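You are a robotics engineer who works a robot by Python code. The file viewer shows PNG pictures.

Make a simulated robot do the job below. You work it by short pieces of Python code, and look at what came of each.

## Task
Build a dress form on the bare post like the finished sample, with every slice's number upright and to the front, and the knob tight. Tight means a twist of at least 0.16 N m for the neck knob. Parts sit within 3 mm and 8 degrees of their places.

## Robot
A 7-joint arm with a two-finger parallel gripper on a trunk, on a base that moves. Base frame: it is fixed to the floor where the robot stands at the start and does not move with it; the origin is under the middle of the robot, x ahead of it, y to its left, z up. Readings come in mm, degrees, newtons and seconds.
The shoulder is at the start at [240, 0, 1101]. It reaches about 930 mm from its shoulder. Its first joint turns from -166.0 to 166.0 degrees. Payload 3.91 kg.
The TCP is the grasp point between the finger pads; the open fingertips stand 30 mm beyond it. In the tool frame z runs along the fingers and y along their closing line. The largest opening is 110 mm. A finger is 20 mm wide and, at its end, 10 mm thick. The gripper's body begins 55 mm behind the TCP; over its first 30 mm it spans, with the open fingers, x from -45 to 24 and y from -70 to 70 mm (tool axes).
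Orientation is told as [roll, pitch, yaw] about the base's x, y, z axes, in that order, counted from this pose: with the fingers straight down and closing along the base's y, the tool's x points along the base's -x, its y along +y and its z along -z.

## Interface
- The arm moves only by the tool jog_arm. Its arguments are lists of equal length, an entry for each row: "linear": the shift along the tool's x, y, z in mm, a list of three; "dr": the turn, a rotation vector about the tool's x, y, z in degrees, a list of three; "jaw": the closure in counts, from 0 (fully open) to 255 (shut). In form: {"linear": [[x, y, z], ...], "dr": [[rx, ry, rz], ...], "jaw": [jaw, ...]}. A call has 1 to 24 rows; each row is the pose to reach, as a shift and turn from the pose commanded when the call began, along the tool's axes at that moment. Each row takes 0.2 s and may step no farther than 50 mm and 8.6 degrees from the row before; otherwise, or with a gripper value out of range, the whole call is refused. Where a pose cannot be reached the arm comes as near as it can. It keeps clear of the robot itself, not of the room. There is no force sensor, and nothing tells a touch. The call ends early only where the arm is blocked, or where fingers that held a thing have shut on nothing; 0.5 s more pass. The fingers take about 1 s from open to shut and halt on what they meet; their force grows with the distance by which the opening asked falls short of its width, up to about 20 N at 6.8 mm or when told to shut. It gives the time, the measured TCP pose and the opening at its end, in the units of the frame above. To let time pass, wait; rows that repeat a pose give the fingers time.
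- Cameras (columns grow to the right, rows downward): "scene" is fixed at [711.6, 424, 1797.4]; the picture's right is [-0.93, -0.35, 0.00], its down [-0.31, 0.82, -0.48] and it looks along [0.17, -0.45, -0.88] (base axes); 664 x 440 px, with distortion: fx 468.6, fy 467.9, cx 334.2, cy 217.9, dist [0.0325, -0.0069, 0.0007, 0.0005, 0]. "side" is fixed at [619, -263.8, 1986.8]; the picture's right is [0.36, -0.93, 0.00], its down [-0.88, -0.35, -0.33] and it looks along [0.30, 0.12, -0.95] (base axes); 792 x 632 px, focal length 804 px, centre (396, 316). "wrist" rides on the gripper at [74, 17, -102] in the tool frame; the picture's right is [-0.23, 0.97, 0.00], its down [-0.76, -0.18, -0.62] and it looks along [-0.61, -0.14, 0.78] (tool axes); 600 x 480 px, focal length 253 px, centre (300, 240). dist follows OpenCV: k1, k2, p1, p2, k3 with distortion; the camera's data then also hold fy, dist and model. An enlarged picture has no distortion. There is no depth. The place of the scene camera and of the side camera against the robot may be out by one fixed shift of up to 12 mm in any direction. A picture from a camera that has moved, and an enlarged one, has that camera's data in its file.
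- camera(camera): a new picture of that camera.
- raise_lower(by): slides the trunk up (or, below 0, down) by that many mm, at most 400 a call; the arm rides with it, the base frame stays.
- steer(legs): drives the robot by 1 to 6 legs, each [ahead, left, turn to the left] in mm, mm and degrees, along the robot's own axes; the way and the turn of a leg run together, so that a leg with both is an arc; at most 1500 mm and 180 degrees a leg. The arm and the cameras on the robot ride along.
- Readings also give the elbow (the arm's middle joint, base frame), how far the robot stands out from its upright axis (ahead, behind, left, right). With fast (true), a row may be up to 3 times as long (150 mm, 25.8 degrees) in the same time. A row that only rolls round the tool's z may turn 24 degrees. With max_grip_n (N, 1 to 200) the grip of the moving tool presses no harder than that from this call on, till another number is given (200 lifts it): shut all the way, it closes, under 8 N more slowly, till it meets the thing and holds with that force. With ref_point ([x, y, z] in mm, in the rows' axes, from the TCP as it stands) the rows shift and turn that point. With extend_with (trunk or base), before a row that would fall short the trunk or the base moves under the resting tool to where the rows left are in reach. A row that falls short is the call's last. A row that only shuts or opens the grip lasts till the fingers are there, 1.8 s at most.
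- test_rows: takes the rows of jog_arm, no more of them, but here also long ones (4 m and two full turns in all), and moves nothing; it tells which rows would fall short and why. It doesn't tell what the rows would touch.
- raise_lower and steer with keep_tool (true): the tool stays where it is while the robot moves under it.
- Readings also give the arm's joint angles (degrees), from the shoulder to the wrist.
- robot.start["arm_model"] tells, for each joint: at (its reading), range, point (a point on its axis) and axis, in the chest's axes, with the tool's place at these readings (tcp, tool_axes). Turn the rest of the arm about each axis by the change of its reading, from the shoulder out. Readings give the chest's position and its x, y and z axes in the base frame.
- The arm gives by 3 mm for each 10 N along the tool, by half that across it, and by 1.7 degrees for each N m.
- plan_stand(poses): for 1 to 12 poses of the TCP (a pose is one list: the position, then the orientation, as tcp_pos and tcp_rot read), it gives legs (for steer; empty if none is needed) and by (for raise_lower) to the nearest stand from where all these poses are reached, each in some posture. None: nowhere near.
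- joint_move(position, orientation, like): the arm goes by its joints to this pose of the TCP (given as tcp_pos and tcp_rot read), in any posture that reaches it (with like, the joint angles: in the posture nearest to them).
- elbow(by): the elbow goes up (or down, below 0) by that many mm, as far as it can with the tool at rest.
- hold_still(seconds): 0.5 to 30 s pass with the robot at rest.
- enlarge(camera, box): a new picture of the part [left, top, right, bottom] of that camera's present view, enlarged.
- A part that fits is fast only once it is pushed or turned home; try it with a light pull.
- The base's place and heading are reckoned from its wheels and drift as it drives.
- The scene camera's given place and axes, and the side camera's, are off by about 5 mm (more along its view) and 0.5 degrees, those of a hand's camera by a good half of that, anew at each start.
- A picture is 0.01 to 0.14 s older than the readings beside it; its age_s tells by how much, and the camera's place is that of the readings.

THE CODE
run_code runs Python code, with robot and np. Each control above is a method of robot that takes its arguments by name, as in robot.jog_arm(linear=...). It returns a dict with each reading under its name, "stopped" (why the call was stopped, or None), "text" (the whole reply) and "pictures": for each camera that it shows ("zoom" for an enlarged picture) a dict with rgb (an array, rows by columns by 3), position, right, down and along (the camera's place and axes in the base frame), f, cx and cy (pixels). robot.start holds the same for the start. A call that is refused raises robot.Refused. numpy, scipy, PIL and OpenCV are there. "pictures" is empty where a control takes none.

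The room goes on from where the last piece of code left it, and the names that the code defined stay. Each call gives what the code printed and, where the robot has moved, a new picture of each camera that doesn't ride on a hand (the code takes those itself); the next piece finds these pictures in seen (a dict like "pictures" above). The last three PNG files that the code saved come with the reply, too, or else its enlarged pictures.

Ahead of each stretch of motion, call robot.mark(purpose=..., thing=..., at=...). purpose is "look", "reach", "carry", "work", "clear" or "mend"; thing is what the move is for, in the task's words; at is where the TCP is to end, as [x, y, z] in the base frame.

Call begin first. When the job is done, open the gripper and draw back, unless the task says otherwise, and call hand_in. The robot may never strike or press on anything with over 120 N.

Request:
begin()

```text
The code runs in /workdir/runs/start0.
t: 0.0
tcp_pos: [445.4, -182.5, 1257.8]
tcp_rot: [0.1, 0.0, 0.0]
gripper_width: 110.2
joint angles: [-27.6, 116.7, 42.6, 113.3, 41.9, 115.2, 71.0]
elbow: [527.7, 125.7, 1286.6]
trunk travel left (down, up): [-616.0, 67.0]
robot x, y, heading: [1.5, -0.0, 0.1]
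stands out: [601.0, 340.0, 340.0, 340.0]
chest position: [140.8, 0.9, 1101.9]
chest axes: [[1.0, 0.0, 0.0], [0.0, 1.0, 0.0], [0.0, 0.0, 1.0]]
at 0 s; pictures: scene, side
```

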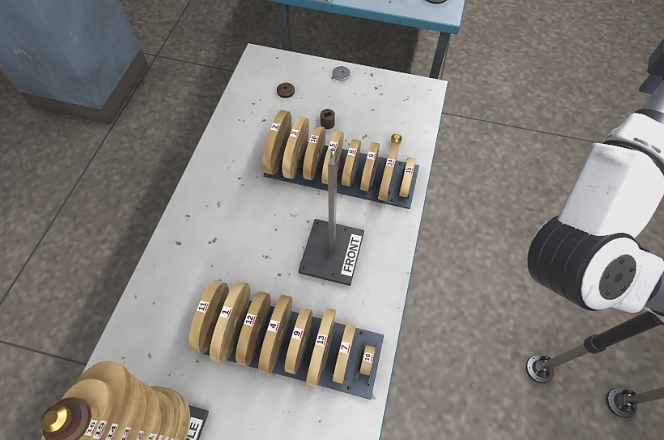

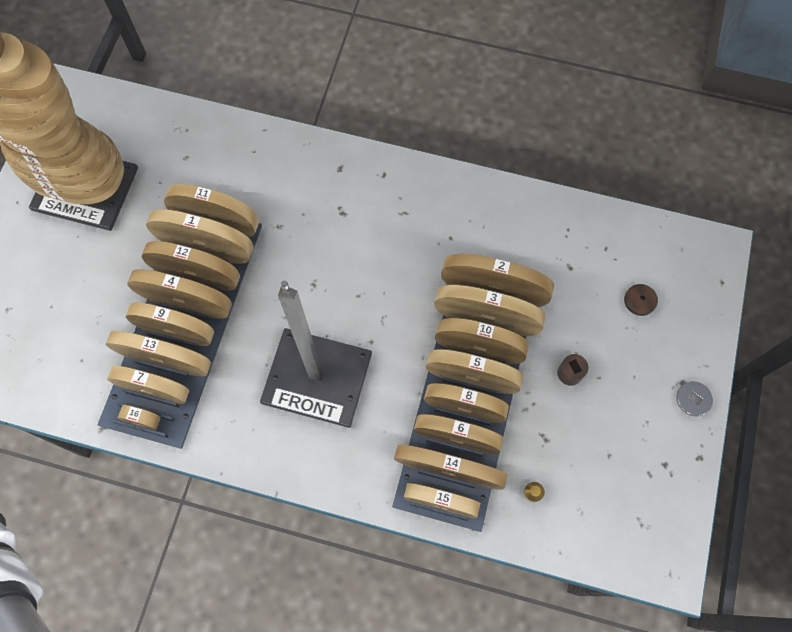

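```python
import numpy as np, json
from PIL import Image
s=robot.start
for k,v in s.items():
    if k not in('pictures',): print(k,v)
for k,p in s['pictures'].items():
    print(k,{a:(b if a!='rgb' else b.shape) for a,b in p.items()})
def save(p,name):
    Image.fromarray(np.asarray(p['rgb'] if isinstance(p,dict) else p).astype(np.uint8)).save(name)
r=robot.camera(camera='wrist'); save(r['pictures']['wrist'],'w0.png'); print({a:(b if a!='rgb' else b.shape) for a,b in r['pictures']['wrist'].items()})
r=robot.enlarge(camera='scene',box=[20,330,230,440]); save(r['pictures']['zoom'],'a.png'); print({a:(b if a!='rgb' else b.shape) for a,b in r['pictures']['zoom'].items()})
r=robot.enlarge(camera='side',box=[0,20,200,240]); save(r['pictures']['zoom'],'b.png')
```

```text
stopped None
text t: 0.0
tcp_pos: [445.4, -182.5, 1257.8]
tcp_rot: [0.1, 0.0, 0.0]
gripper_width: 110.2
joint angles: [-27.6, 116.7, 42.6, 113.3, 41.9, 115.2, 71.0]
elbow: [527.7, 125.7, 1286.6]
trunk travel left (down, up): [-616.0, 67.0]
robot x, y, heading: [1.5, -0.0, 0.1]
stands out: [601.0, 340.0, 340.0, 340.0]
chest position: [140.8, 0.9, 1101.9]
chest axes: [[1.0, 0.0, 0.0], [0.0, 1.0, 0.0], [0.0, 0.0, 1.0]]
t 0.0
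tcp_pos [445.4, -182.5, 1257.8]
tcp_rot [0.1, 0.0, 0.0]
gripper_width 110.2
joint angles [-27.6, 116.7, 42.6, 113.3, 41.9, 115.2, 71.0]
elbow [527.7, 125.7, 1286.6]
trunk travel left (down, up) [-616.0, 67.0]
robot x, y, heading [1.5, -0.0, 0.1]
stands out [601.0, 340.0, 340.0, 340.0]
chest position [140.8, 0.9, 1101.9]
chest axes [[1.0, 0.0, 0.0], [0.0, 1.0, 0.0], [0.0, 0.0, 1.0]]
arm_model {'at': [-27.64, 116.74, 42.56, 113.35, 41.88, 115.16, 71.01], 'range': [[-164.0, 164.0], [-66.0, 124.0], [-147.0, 147.0], [2.0, 147.0], [-164.0, 164.0], [-115.0, 115.0], [-172.0, 172.0]], 'point': [[100.0, 0.0, 100.0], [100.0, 0.0, 0.0], [185.4, 44.7, 48.6], [385.5, 122.6, 185.2], [377.4, 26.9, 258.0], [305.2, -182.5, 362.2], [305.2, -182.5, 292.2]], 'axis': [[0.0, 0.0, -1.0], [0.464, -0.8859, 0.0], [0.7911, 0.4143, 0.45], [0.6114, -0.5113, -0.604], [-0.295, -0.8555, 0.4256], [0.9454, -0.326, 0.0001], [-0.0001, -0.0005, -1.0]], 'slides': [False, False, False, False, False, False, False], 'tcp': [305.2, -182.6, 157.2], 'tool_axes': [[-1.0, 0.0005, 0.0001], [0.0005, 1.0, -0.0005], [-0.0001, -0.0005, -1.0]]}
scene {'position': array([ 711.6,  424. , 1797.4]), 'right': array([-0.9349, -0.3549,  0.    ]), 'down': array([-0.3114,  0.8204, -0.4796]), 'along': array([ 0.1702, -0.4484, -0.8775]), 'f': 468.6, 'cx': 334.2, 'cy': 217.9, 'fy': 467.9, 'dist': array([ 0.0325, -0.0069,  0.0007,  0.0005,  0.    ]), 'model': 'radial', 'age_s': 0.044, 'rgb': (440, 664, 3)}
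wrist {'position': array([ 370.5, -165.7, 1361.3]), 'right': array([2.279e-01, 9.737e-01, 2.000e-04]), 'down': array([ 0.7616, -0.1784,  0.6231]), 'along': array([ 0.6068, -0.1418, -0.7821]), 'f': 253.1, 'cx': 300.0, 'cy': 240.0, 'age_s': 0.038, 'rgb': (480, 600, 3)}
side {'position': array([ 619. , -263.8, 1986.8]), 'right': array([ 0.365, -0.931,  0.   ]), 'down': array([-0.8802, -0.3451, -0.3259]), 'along': array([ 0.3034,  0.119 , -0.9454]), 'f': 804.5, 'cx': 396.0, 'cy': 316.0, 'age_s': 0.028, 'rgb': (632, 792, 3)}
{'position': array([ 370.5, -165.7, 1361.3]), 'right': array([2.279e-01, 9.737e-01, 2.000e-04]), 'down': array([ 0.7616, -0.1784,  0.6231]), 'along': array([ 0.6068, -0.1418, -0.7821]), 'f': 253.1, 'cx': 300.0, 'cy': 240.0, 'age_s': 0.038, 'rgb': (480, 600, 3)}
{'position': array([ 711.6,  424. , 1797.4]), 'right': array([-0.9349, -0.3549,  0.    ]), 'down': array([-0.3114,  0.8204, -0.4796]), 'along': array([ 0.1702, -0.4484, -0.8775]), 'f': 1506.1, 'cx': 996.1, 'cy': -275.8, 'age_s': 0.044, 'rgb': (441, 664, 3)}
at 0 s; pictures: w0.png, a.png, b.png
```

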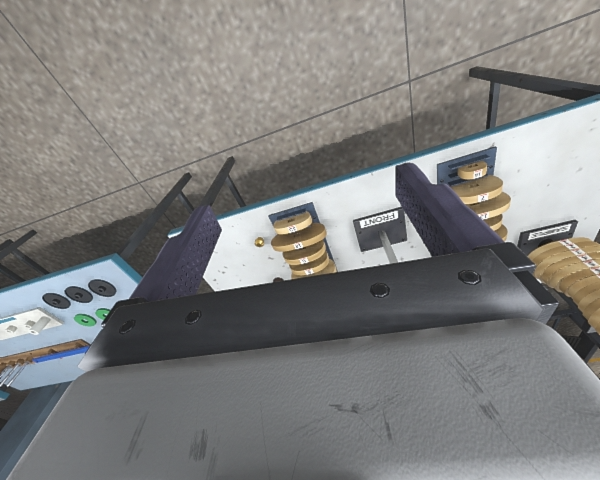

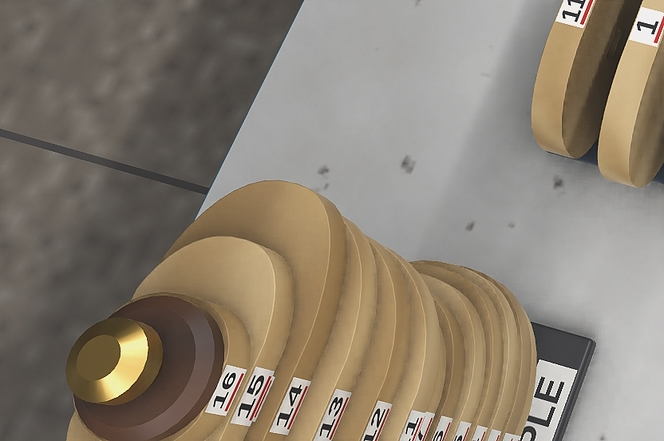

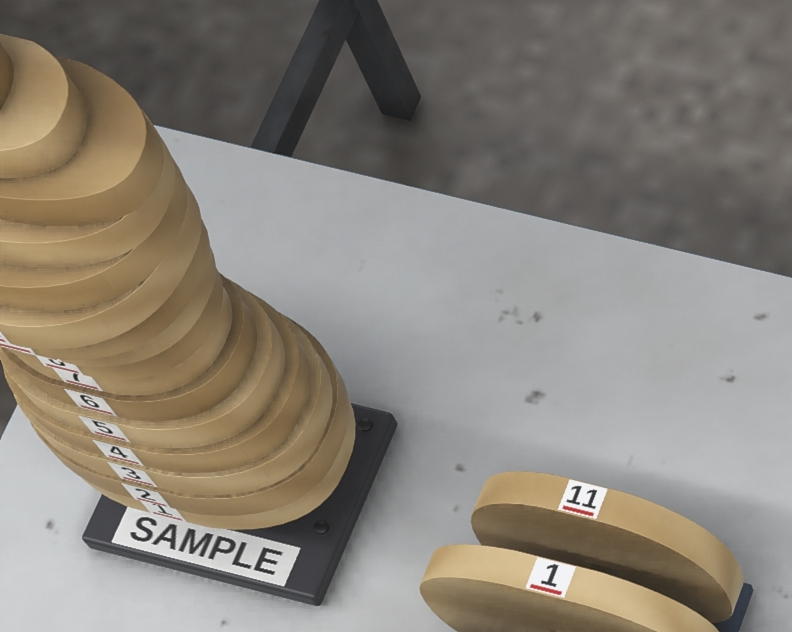

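```python
def zoom(cam,box,name):
    r=robot.enlarge(camera=cam,box=box); p=r['pictures']['zoom']; 
    if name: save(p,name)
    return p
Z={}
Z['s_post']=zoom('side',[240,270,440,430],'a.png')
Z['s_parts']=zoom('side',[510,260,740,520],'b.png')
Z['c_parts']=zoom('scene',[260,50,420,160],'c.png')
```

```text
at 0 s; pictures: a.png, b.png, c.png
```

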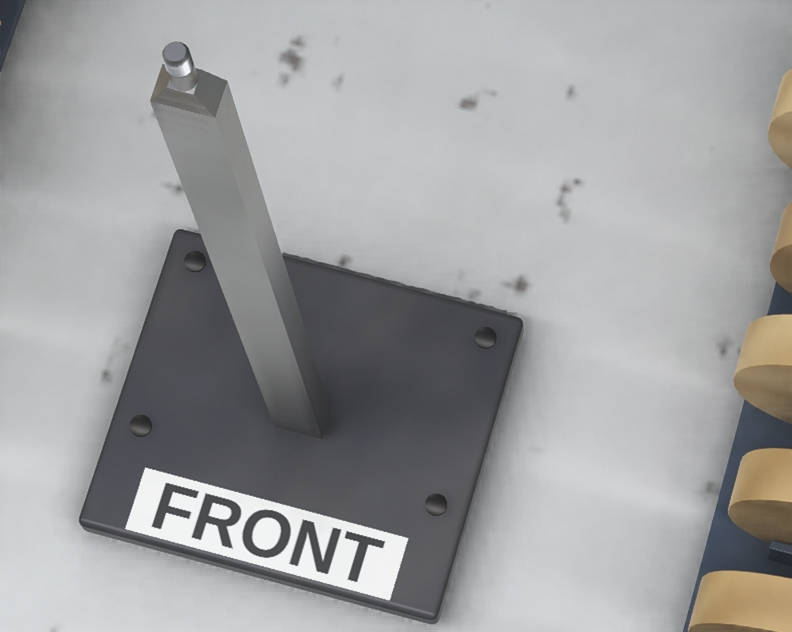

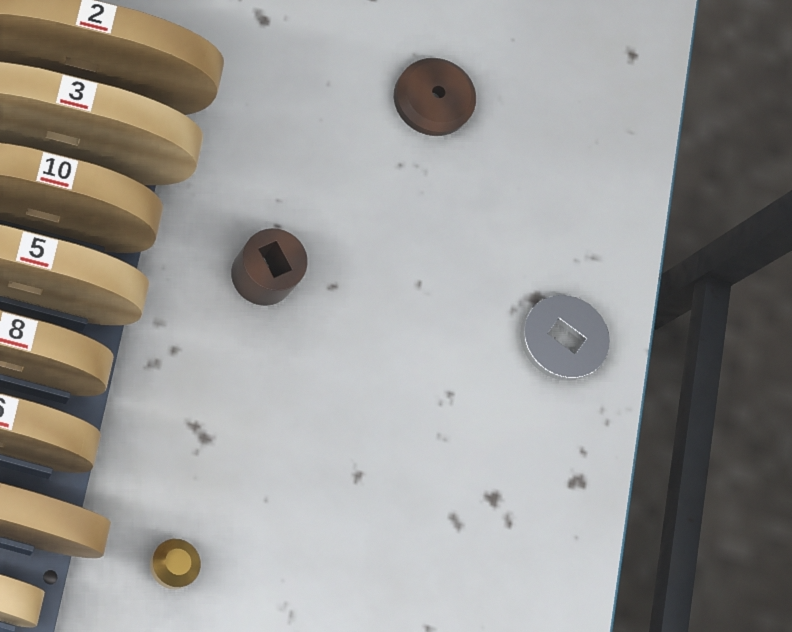

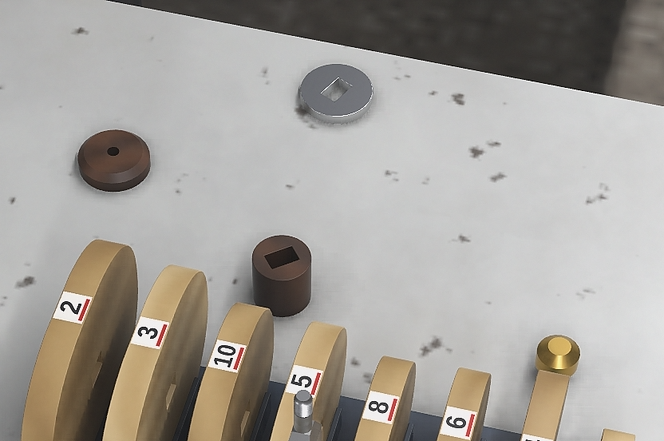

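```python
Z['s_L']=zoom('side',[60,170,320,460],'a.png')
Z['s_R']=zoom('side',[360,240,600,540],'b.png')
Z['c_post']=zoom('scene',[270,130,400,295],'c.png')
```

```text
at 0 s; pictures: a.png, b.png, c.png
```

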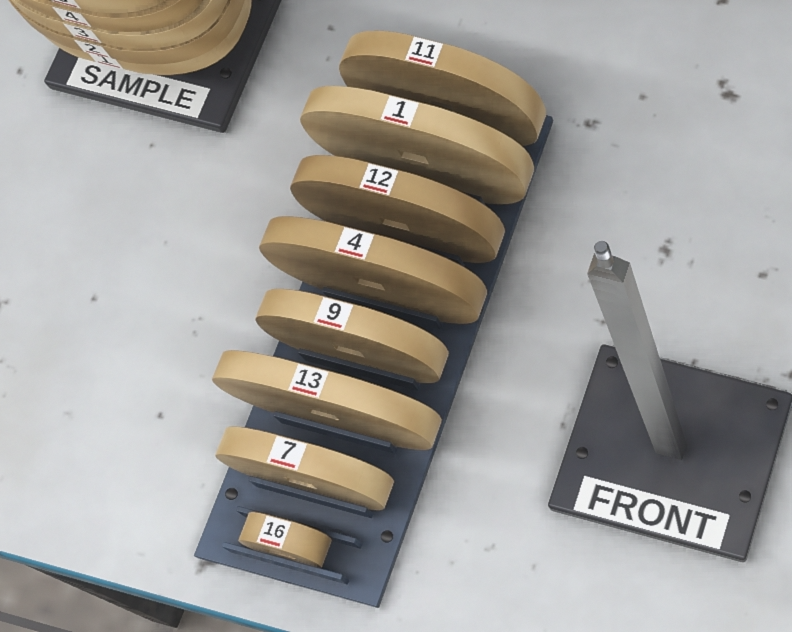

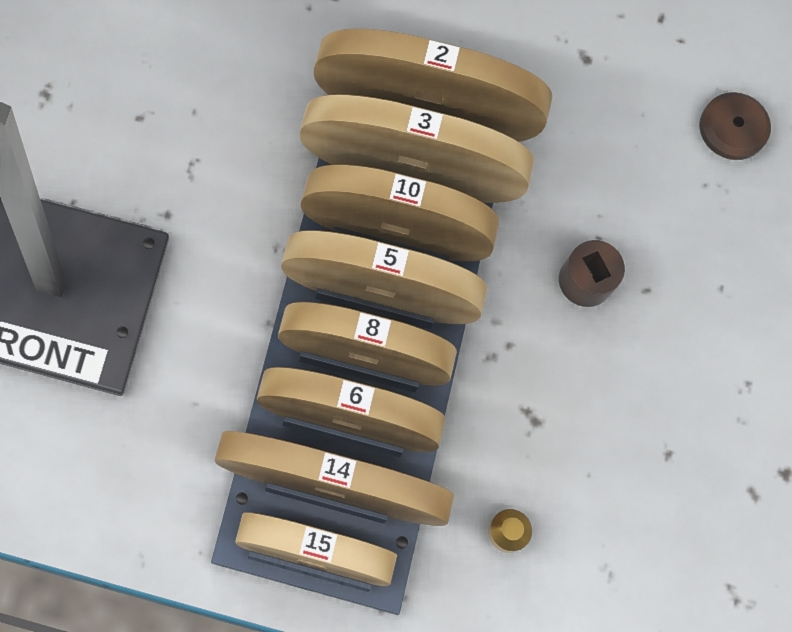

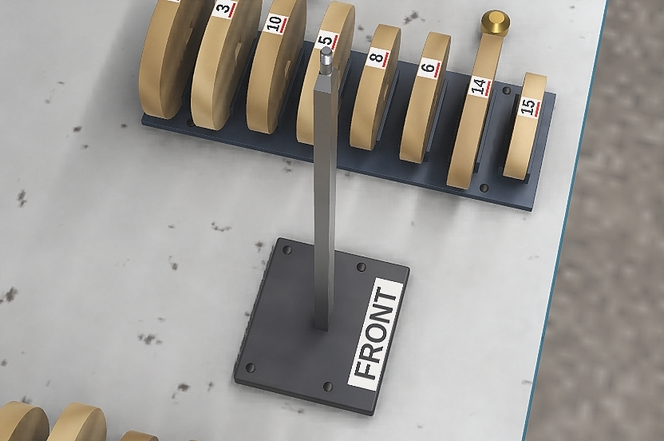

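```python
Z['w_samp']=zoom('wrist',[500,205,600,305],'a.png')
Z['s_samp']=zoom('side',[0,120,140,240],'b.png')
Z['c_samp']=zoom('scene',[110,370,220,440],'c.png')
```

```text
at 0 s; pictures: a.png, b.png, c.png
```

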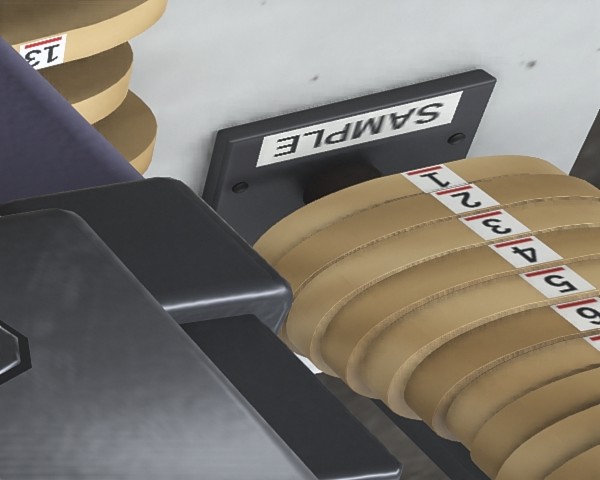

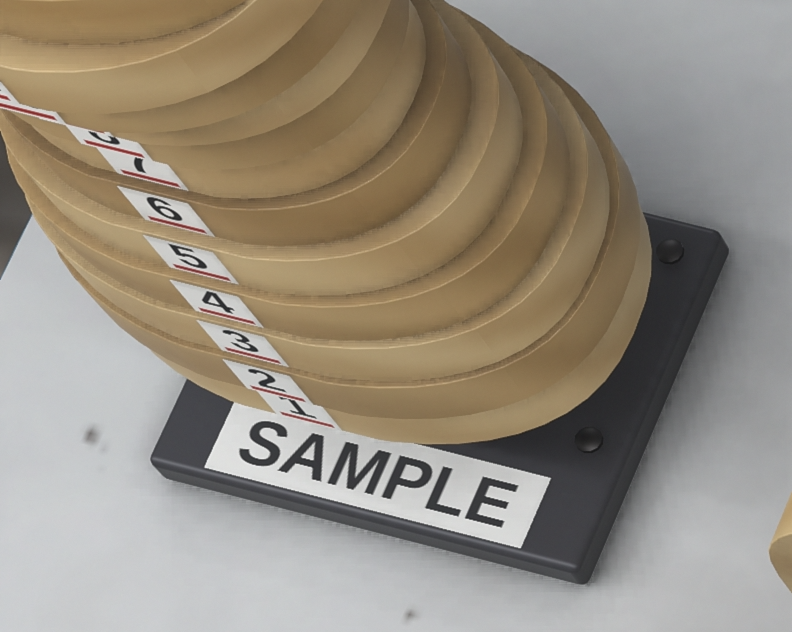

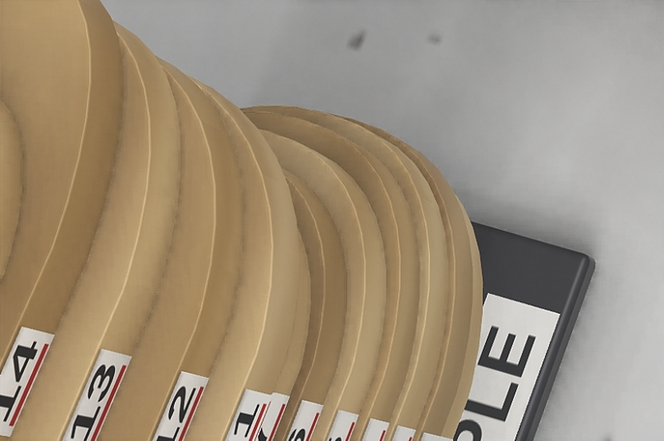

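```python
import cv2
from scipy.spatial.transform import Rotation as Rot
from scipy.optimize import least_squares
np.set_printoptions(precision=2,suppress=True,linewidth=160)
def camR(p):
    M=np.array([p['right'],p['down'],p['along']],float).T
    u,_,vt=np.linalg.svd(M); return u@vt
def ray0(p,uv):
    d=np.array([(uv[0]-p['cx'])/p['f'],(uv[1]-p['cy'])/p.get('fy',p['f']),1.])
    if 'dist' in p:
        K=np.array([[p['f'],0,p['cx']],[0,p['fy'],p['cy']],[0,0,1]])
        q=cv2.undistortPoints(np.array([[uv]],float),K,np.array(p['dist']))[0,0]; d=np.array([q[0],q[1],1.])
    d=camR(p)@d
    return np.array(p['position'],float),d/np.linalg.norm(d)
def tri_r(rs):
    A=np.zeros((3,3));b=np.zeros(3)
    for o,d in rs:
        P=np.eye(3)-np.outer(d,d);A+=P;b+=P@o
    X=np.linalg.solve(A,b)
    return X,[round(float(np.linalg.norm(np.cross(X-o,d))),2) for o,d in rs]
def tri0(*obs): return tri_r([ray0(p,uv) for p,uv in obs])
print('tip',tri0((Z['s_post'],(176,52)),(Z['c_post'],(326,51))))
for a,b in [((195,261),(251,368)),((485,337),(287,250)),((436,504),(361,267)),((141,425),(328,387))]:
    print('bolt',tri0((Z['s_post'],a),(Z['c_post'],b)))
print('cap',tri0((Z['s_parts'],(439,92)),(Z['c_parts'],(113,151))))
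print('sleeve',tri0((Z['s_parts'],(275,259)),(Z['c_parts'],(281,257))))
print('disc',tri0((Z['s_parts'],(567,335)),(Z['c_parts'],(336,89))))
print('knob',tri0((Z['s_parts'],(178,561)),(Z['c_parts'],(560,346))))
print('l2',tri0((Z['s_parts'],(96,15)),(Z['c_parts'],(72,308))))
print('l15',tri0((Z['s_R'],(318,544)),(Z['c_post'],(530,107))))
S0=robot.start['pictures']
print('l11',tri0((S0['side'],(203,194)),(S0['scene'],(204,306))))
print('l16',tri0((S0['side'],(134,414)),(S0['scene'],(368,356))))
for k in Z: print(k,Z[k]['f'],Z[k]['cx'],Z[k]['cy'])
```

```text
tip (array([ 881.95,  -28.79, 1152.41]), [4.36, 4.36])
bolt (array([928.03,  41.04, 744.94]), [5.5, 5.5])
bolt (array([941.55, -82.13, 746.34]), [5.97, 5.97])
bolt (array([869.88, -90.23, 746.16]), [5.67, 5.67])
bolt (array([856.58,  33.2 , 744.29]), [5.33, 5.33])
cap (array([1201.85, -473.75,  748.37]), [7.56, 7.56])
sleeve (array([1039.82, -402.42,  773.97]), [6.82, 6.82])
disc (array([1070.83, -598.21,  742.98]), [6.92, 6.92])
knob (array([ 835.53, -405.31,  764.05]), [5.47, 5.47])
l2 (array([1117.45, -241.7 ,  866.83]), [6.62, 6.62])
l15 (array([ 769.23, -279.96,  805.98]), [4.98, 4.98])
l11 (array([1065.12,  234.03,  858.54]), [5.82, 5.82])
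l16 (array([717.72, 195.65, 794.89]), [5.19, 5.19])
s_post 3177.7 617.2 181.7
s_parts 1955.5 -160.6 136.1
c_parts 1881.5 308.8 672.8
s_L 1753.2 844.9 318.2
s_R 1694.8 219.0 160.1
c_post 1250.3 329.8 234.7
w_samp 1215.1 -840.0 168.0
s_samp 4237.0 2085.6 1032.3
c_samp 2859.1 1355.0 -911.8
at 0 s; pictures: none, as the robot has not moved
```

```python
import time
SZ={'side':(792,632),'scene':(664,440),'wrist':(600,480)}
def mosaic(cam,box=None,k=5):
    W,H=SZ[cam]
    if box is None: box=[0,0,W,H]
    base=robot.camera(camera=cam)['pictures'][cam]
    f=base['f']*k; cx=(base['cx']-box[0])*k; cy=(base['cy']-box[1])*k
    w=int((box[2]-box[0])*k);h=int((box[3]-box[1])*k)
    out=np.zeros((h,w,3),np.uint8)
    tw,th=W/k,H/k
    nx=max(1,int(np.ceil((box[2]-box[0]-8)/(tw-8))));ny=max(1,int(np.ceil((box[3]-box[1]-8)/(th-8))))
    for x in np.linspace(box[0],max(box[0],box[2]-tw),nx):
        for y in np.linspace(box[1],max(box[1],box[3]-th),ny):
            x=min(x,W-tw);y=min(y,H-th)
            p=zoom(cam,[int(x),int(y),min(W,int(np.ceil(x+tw))),min(H,int(np.ceil(y+th)))],None)
            s_=f/p['f']
            M=np.array([[s_,0,cx-0.5-s_*(p['cx']-0.5)],[0,s_,cy-0.5-s_*(p['cy']-0.5)]])
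            im=cv2.warpAffine(np.asarray(p['rgb']),M,(w,h),flags=cv2.INTER_CUBIC)
            m=cv2.warpAffine(np.full(p['rgb'].shape[:2],255,np.uint8),M,(w,h))
            m=cv2.erode(m,np.ones((5,5),np.uint8))==255
            out[m]=im[m]
    q={a:base[a] for a in('position','right','down','along')}; q.update(rgb=out,f=f,cx=cx,cy=cy,cam=cam)
    return q
t=time.time()
MS=mosaic('side',k=4); print(time.time()-t)
MC=mosaic('scene',[20,30,470,440],k=6); print(time.time()-t)
MW=mosaic('wrist',[150,90,600,320],k=6); print(time.time()-t)
save(MS,'MS.png');save(MC,'MC.png');save(MW,'MW.png')
```

```text
25.964945793151855
60.498685359954834
77.05933737754822
at 0 s; pictures: none, as the robot has not moved
```

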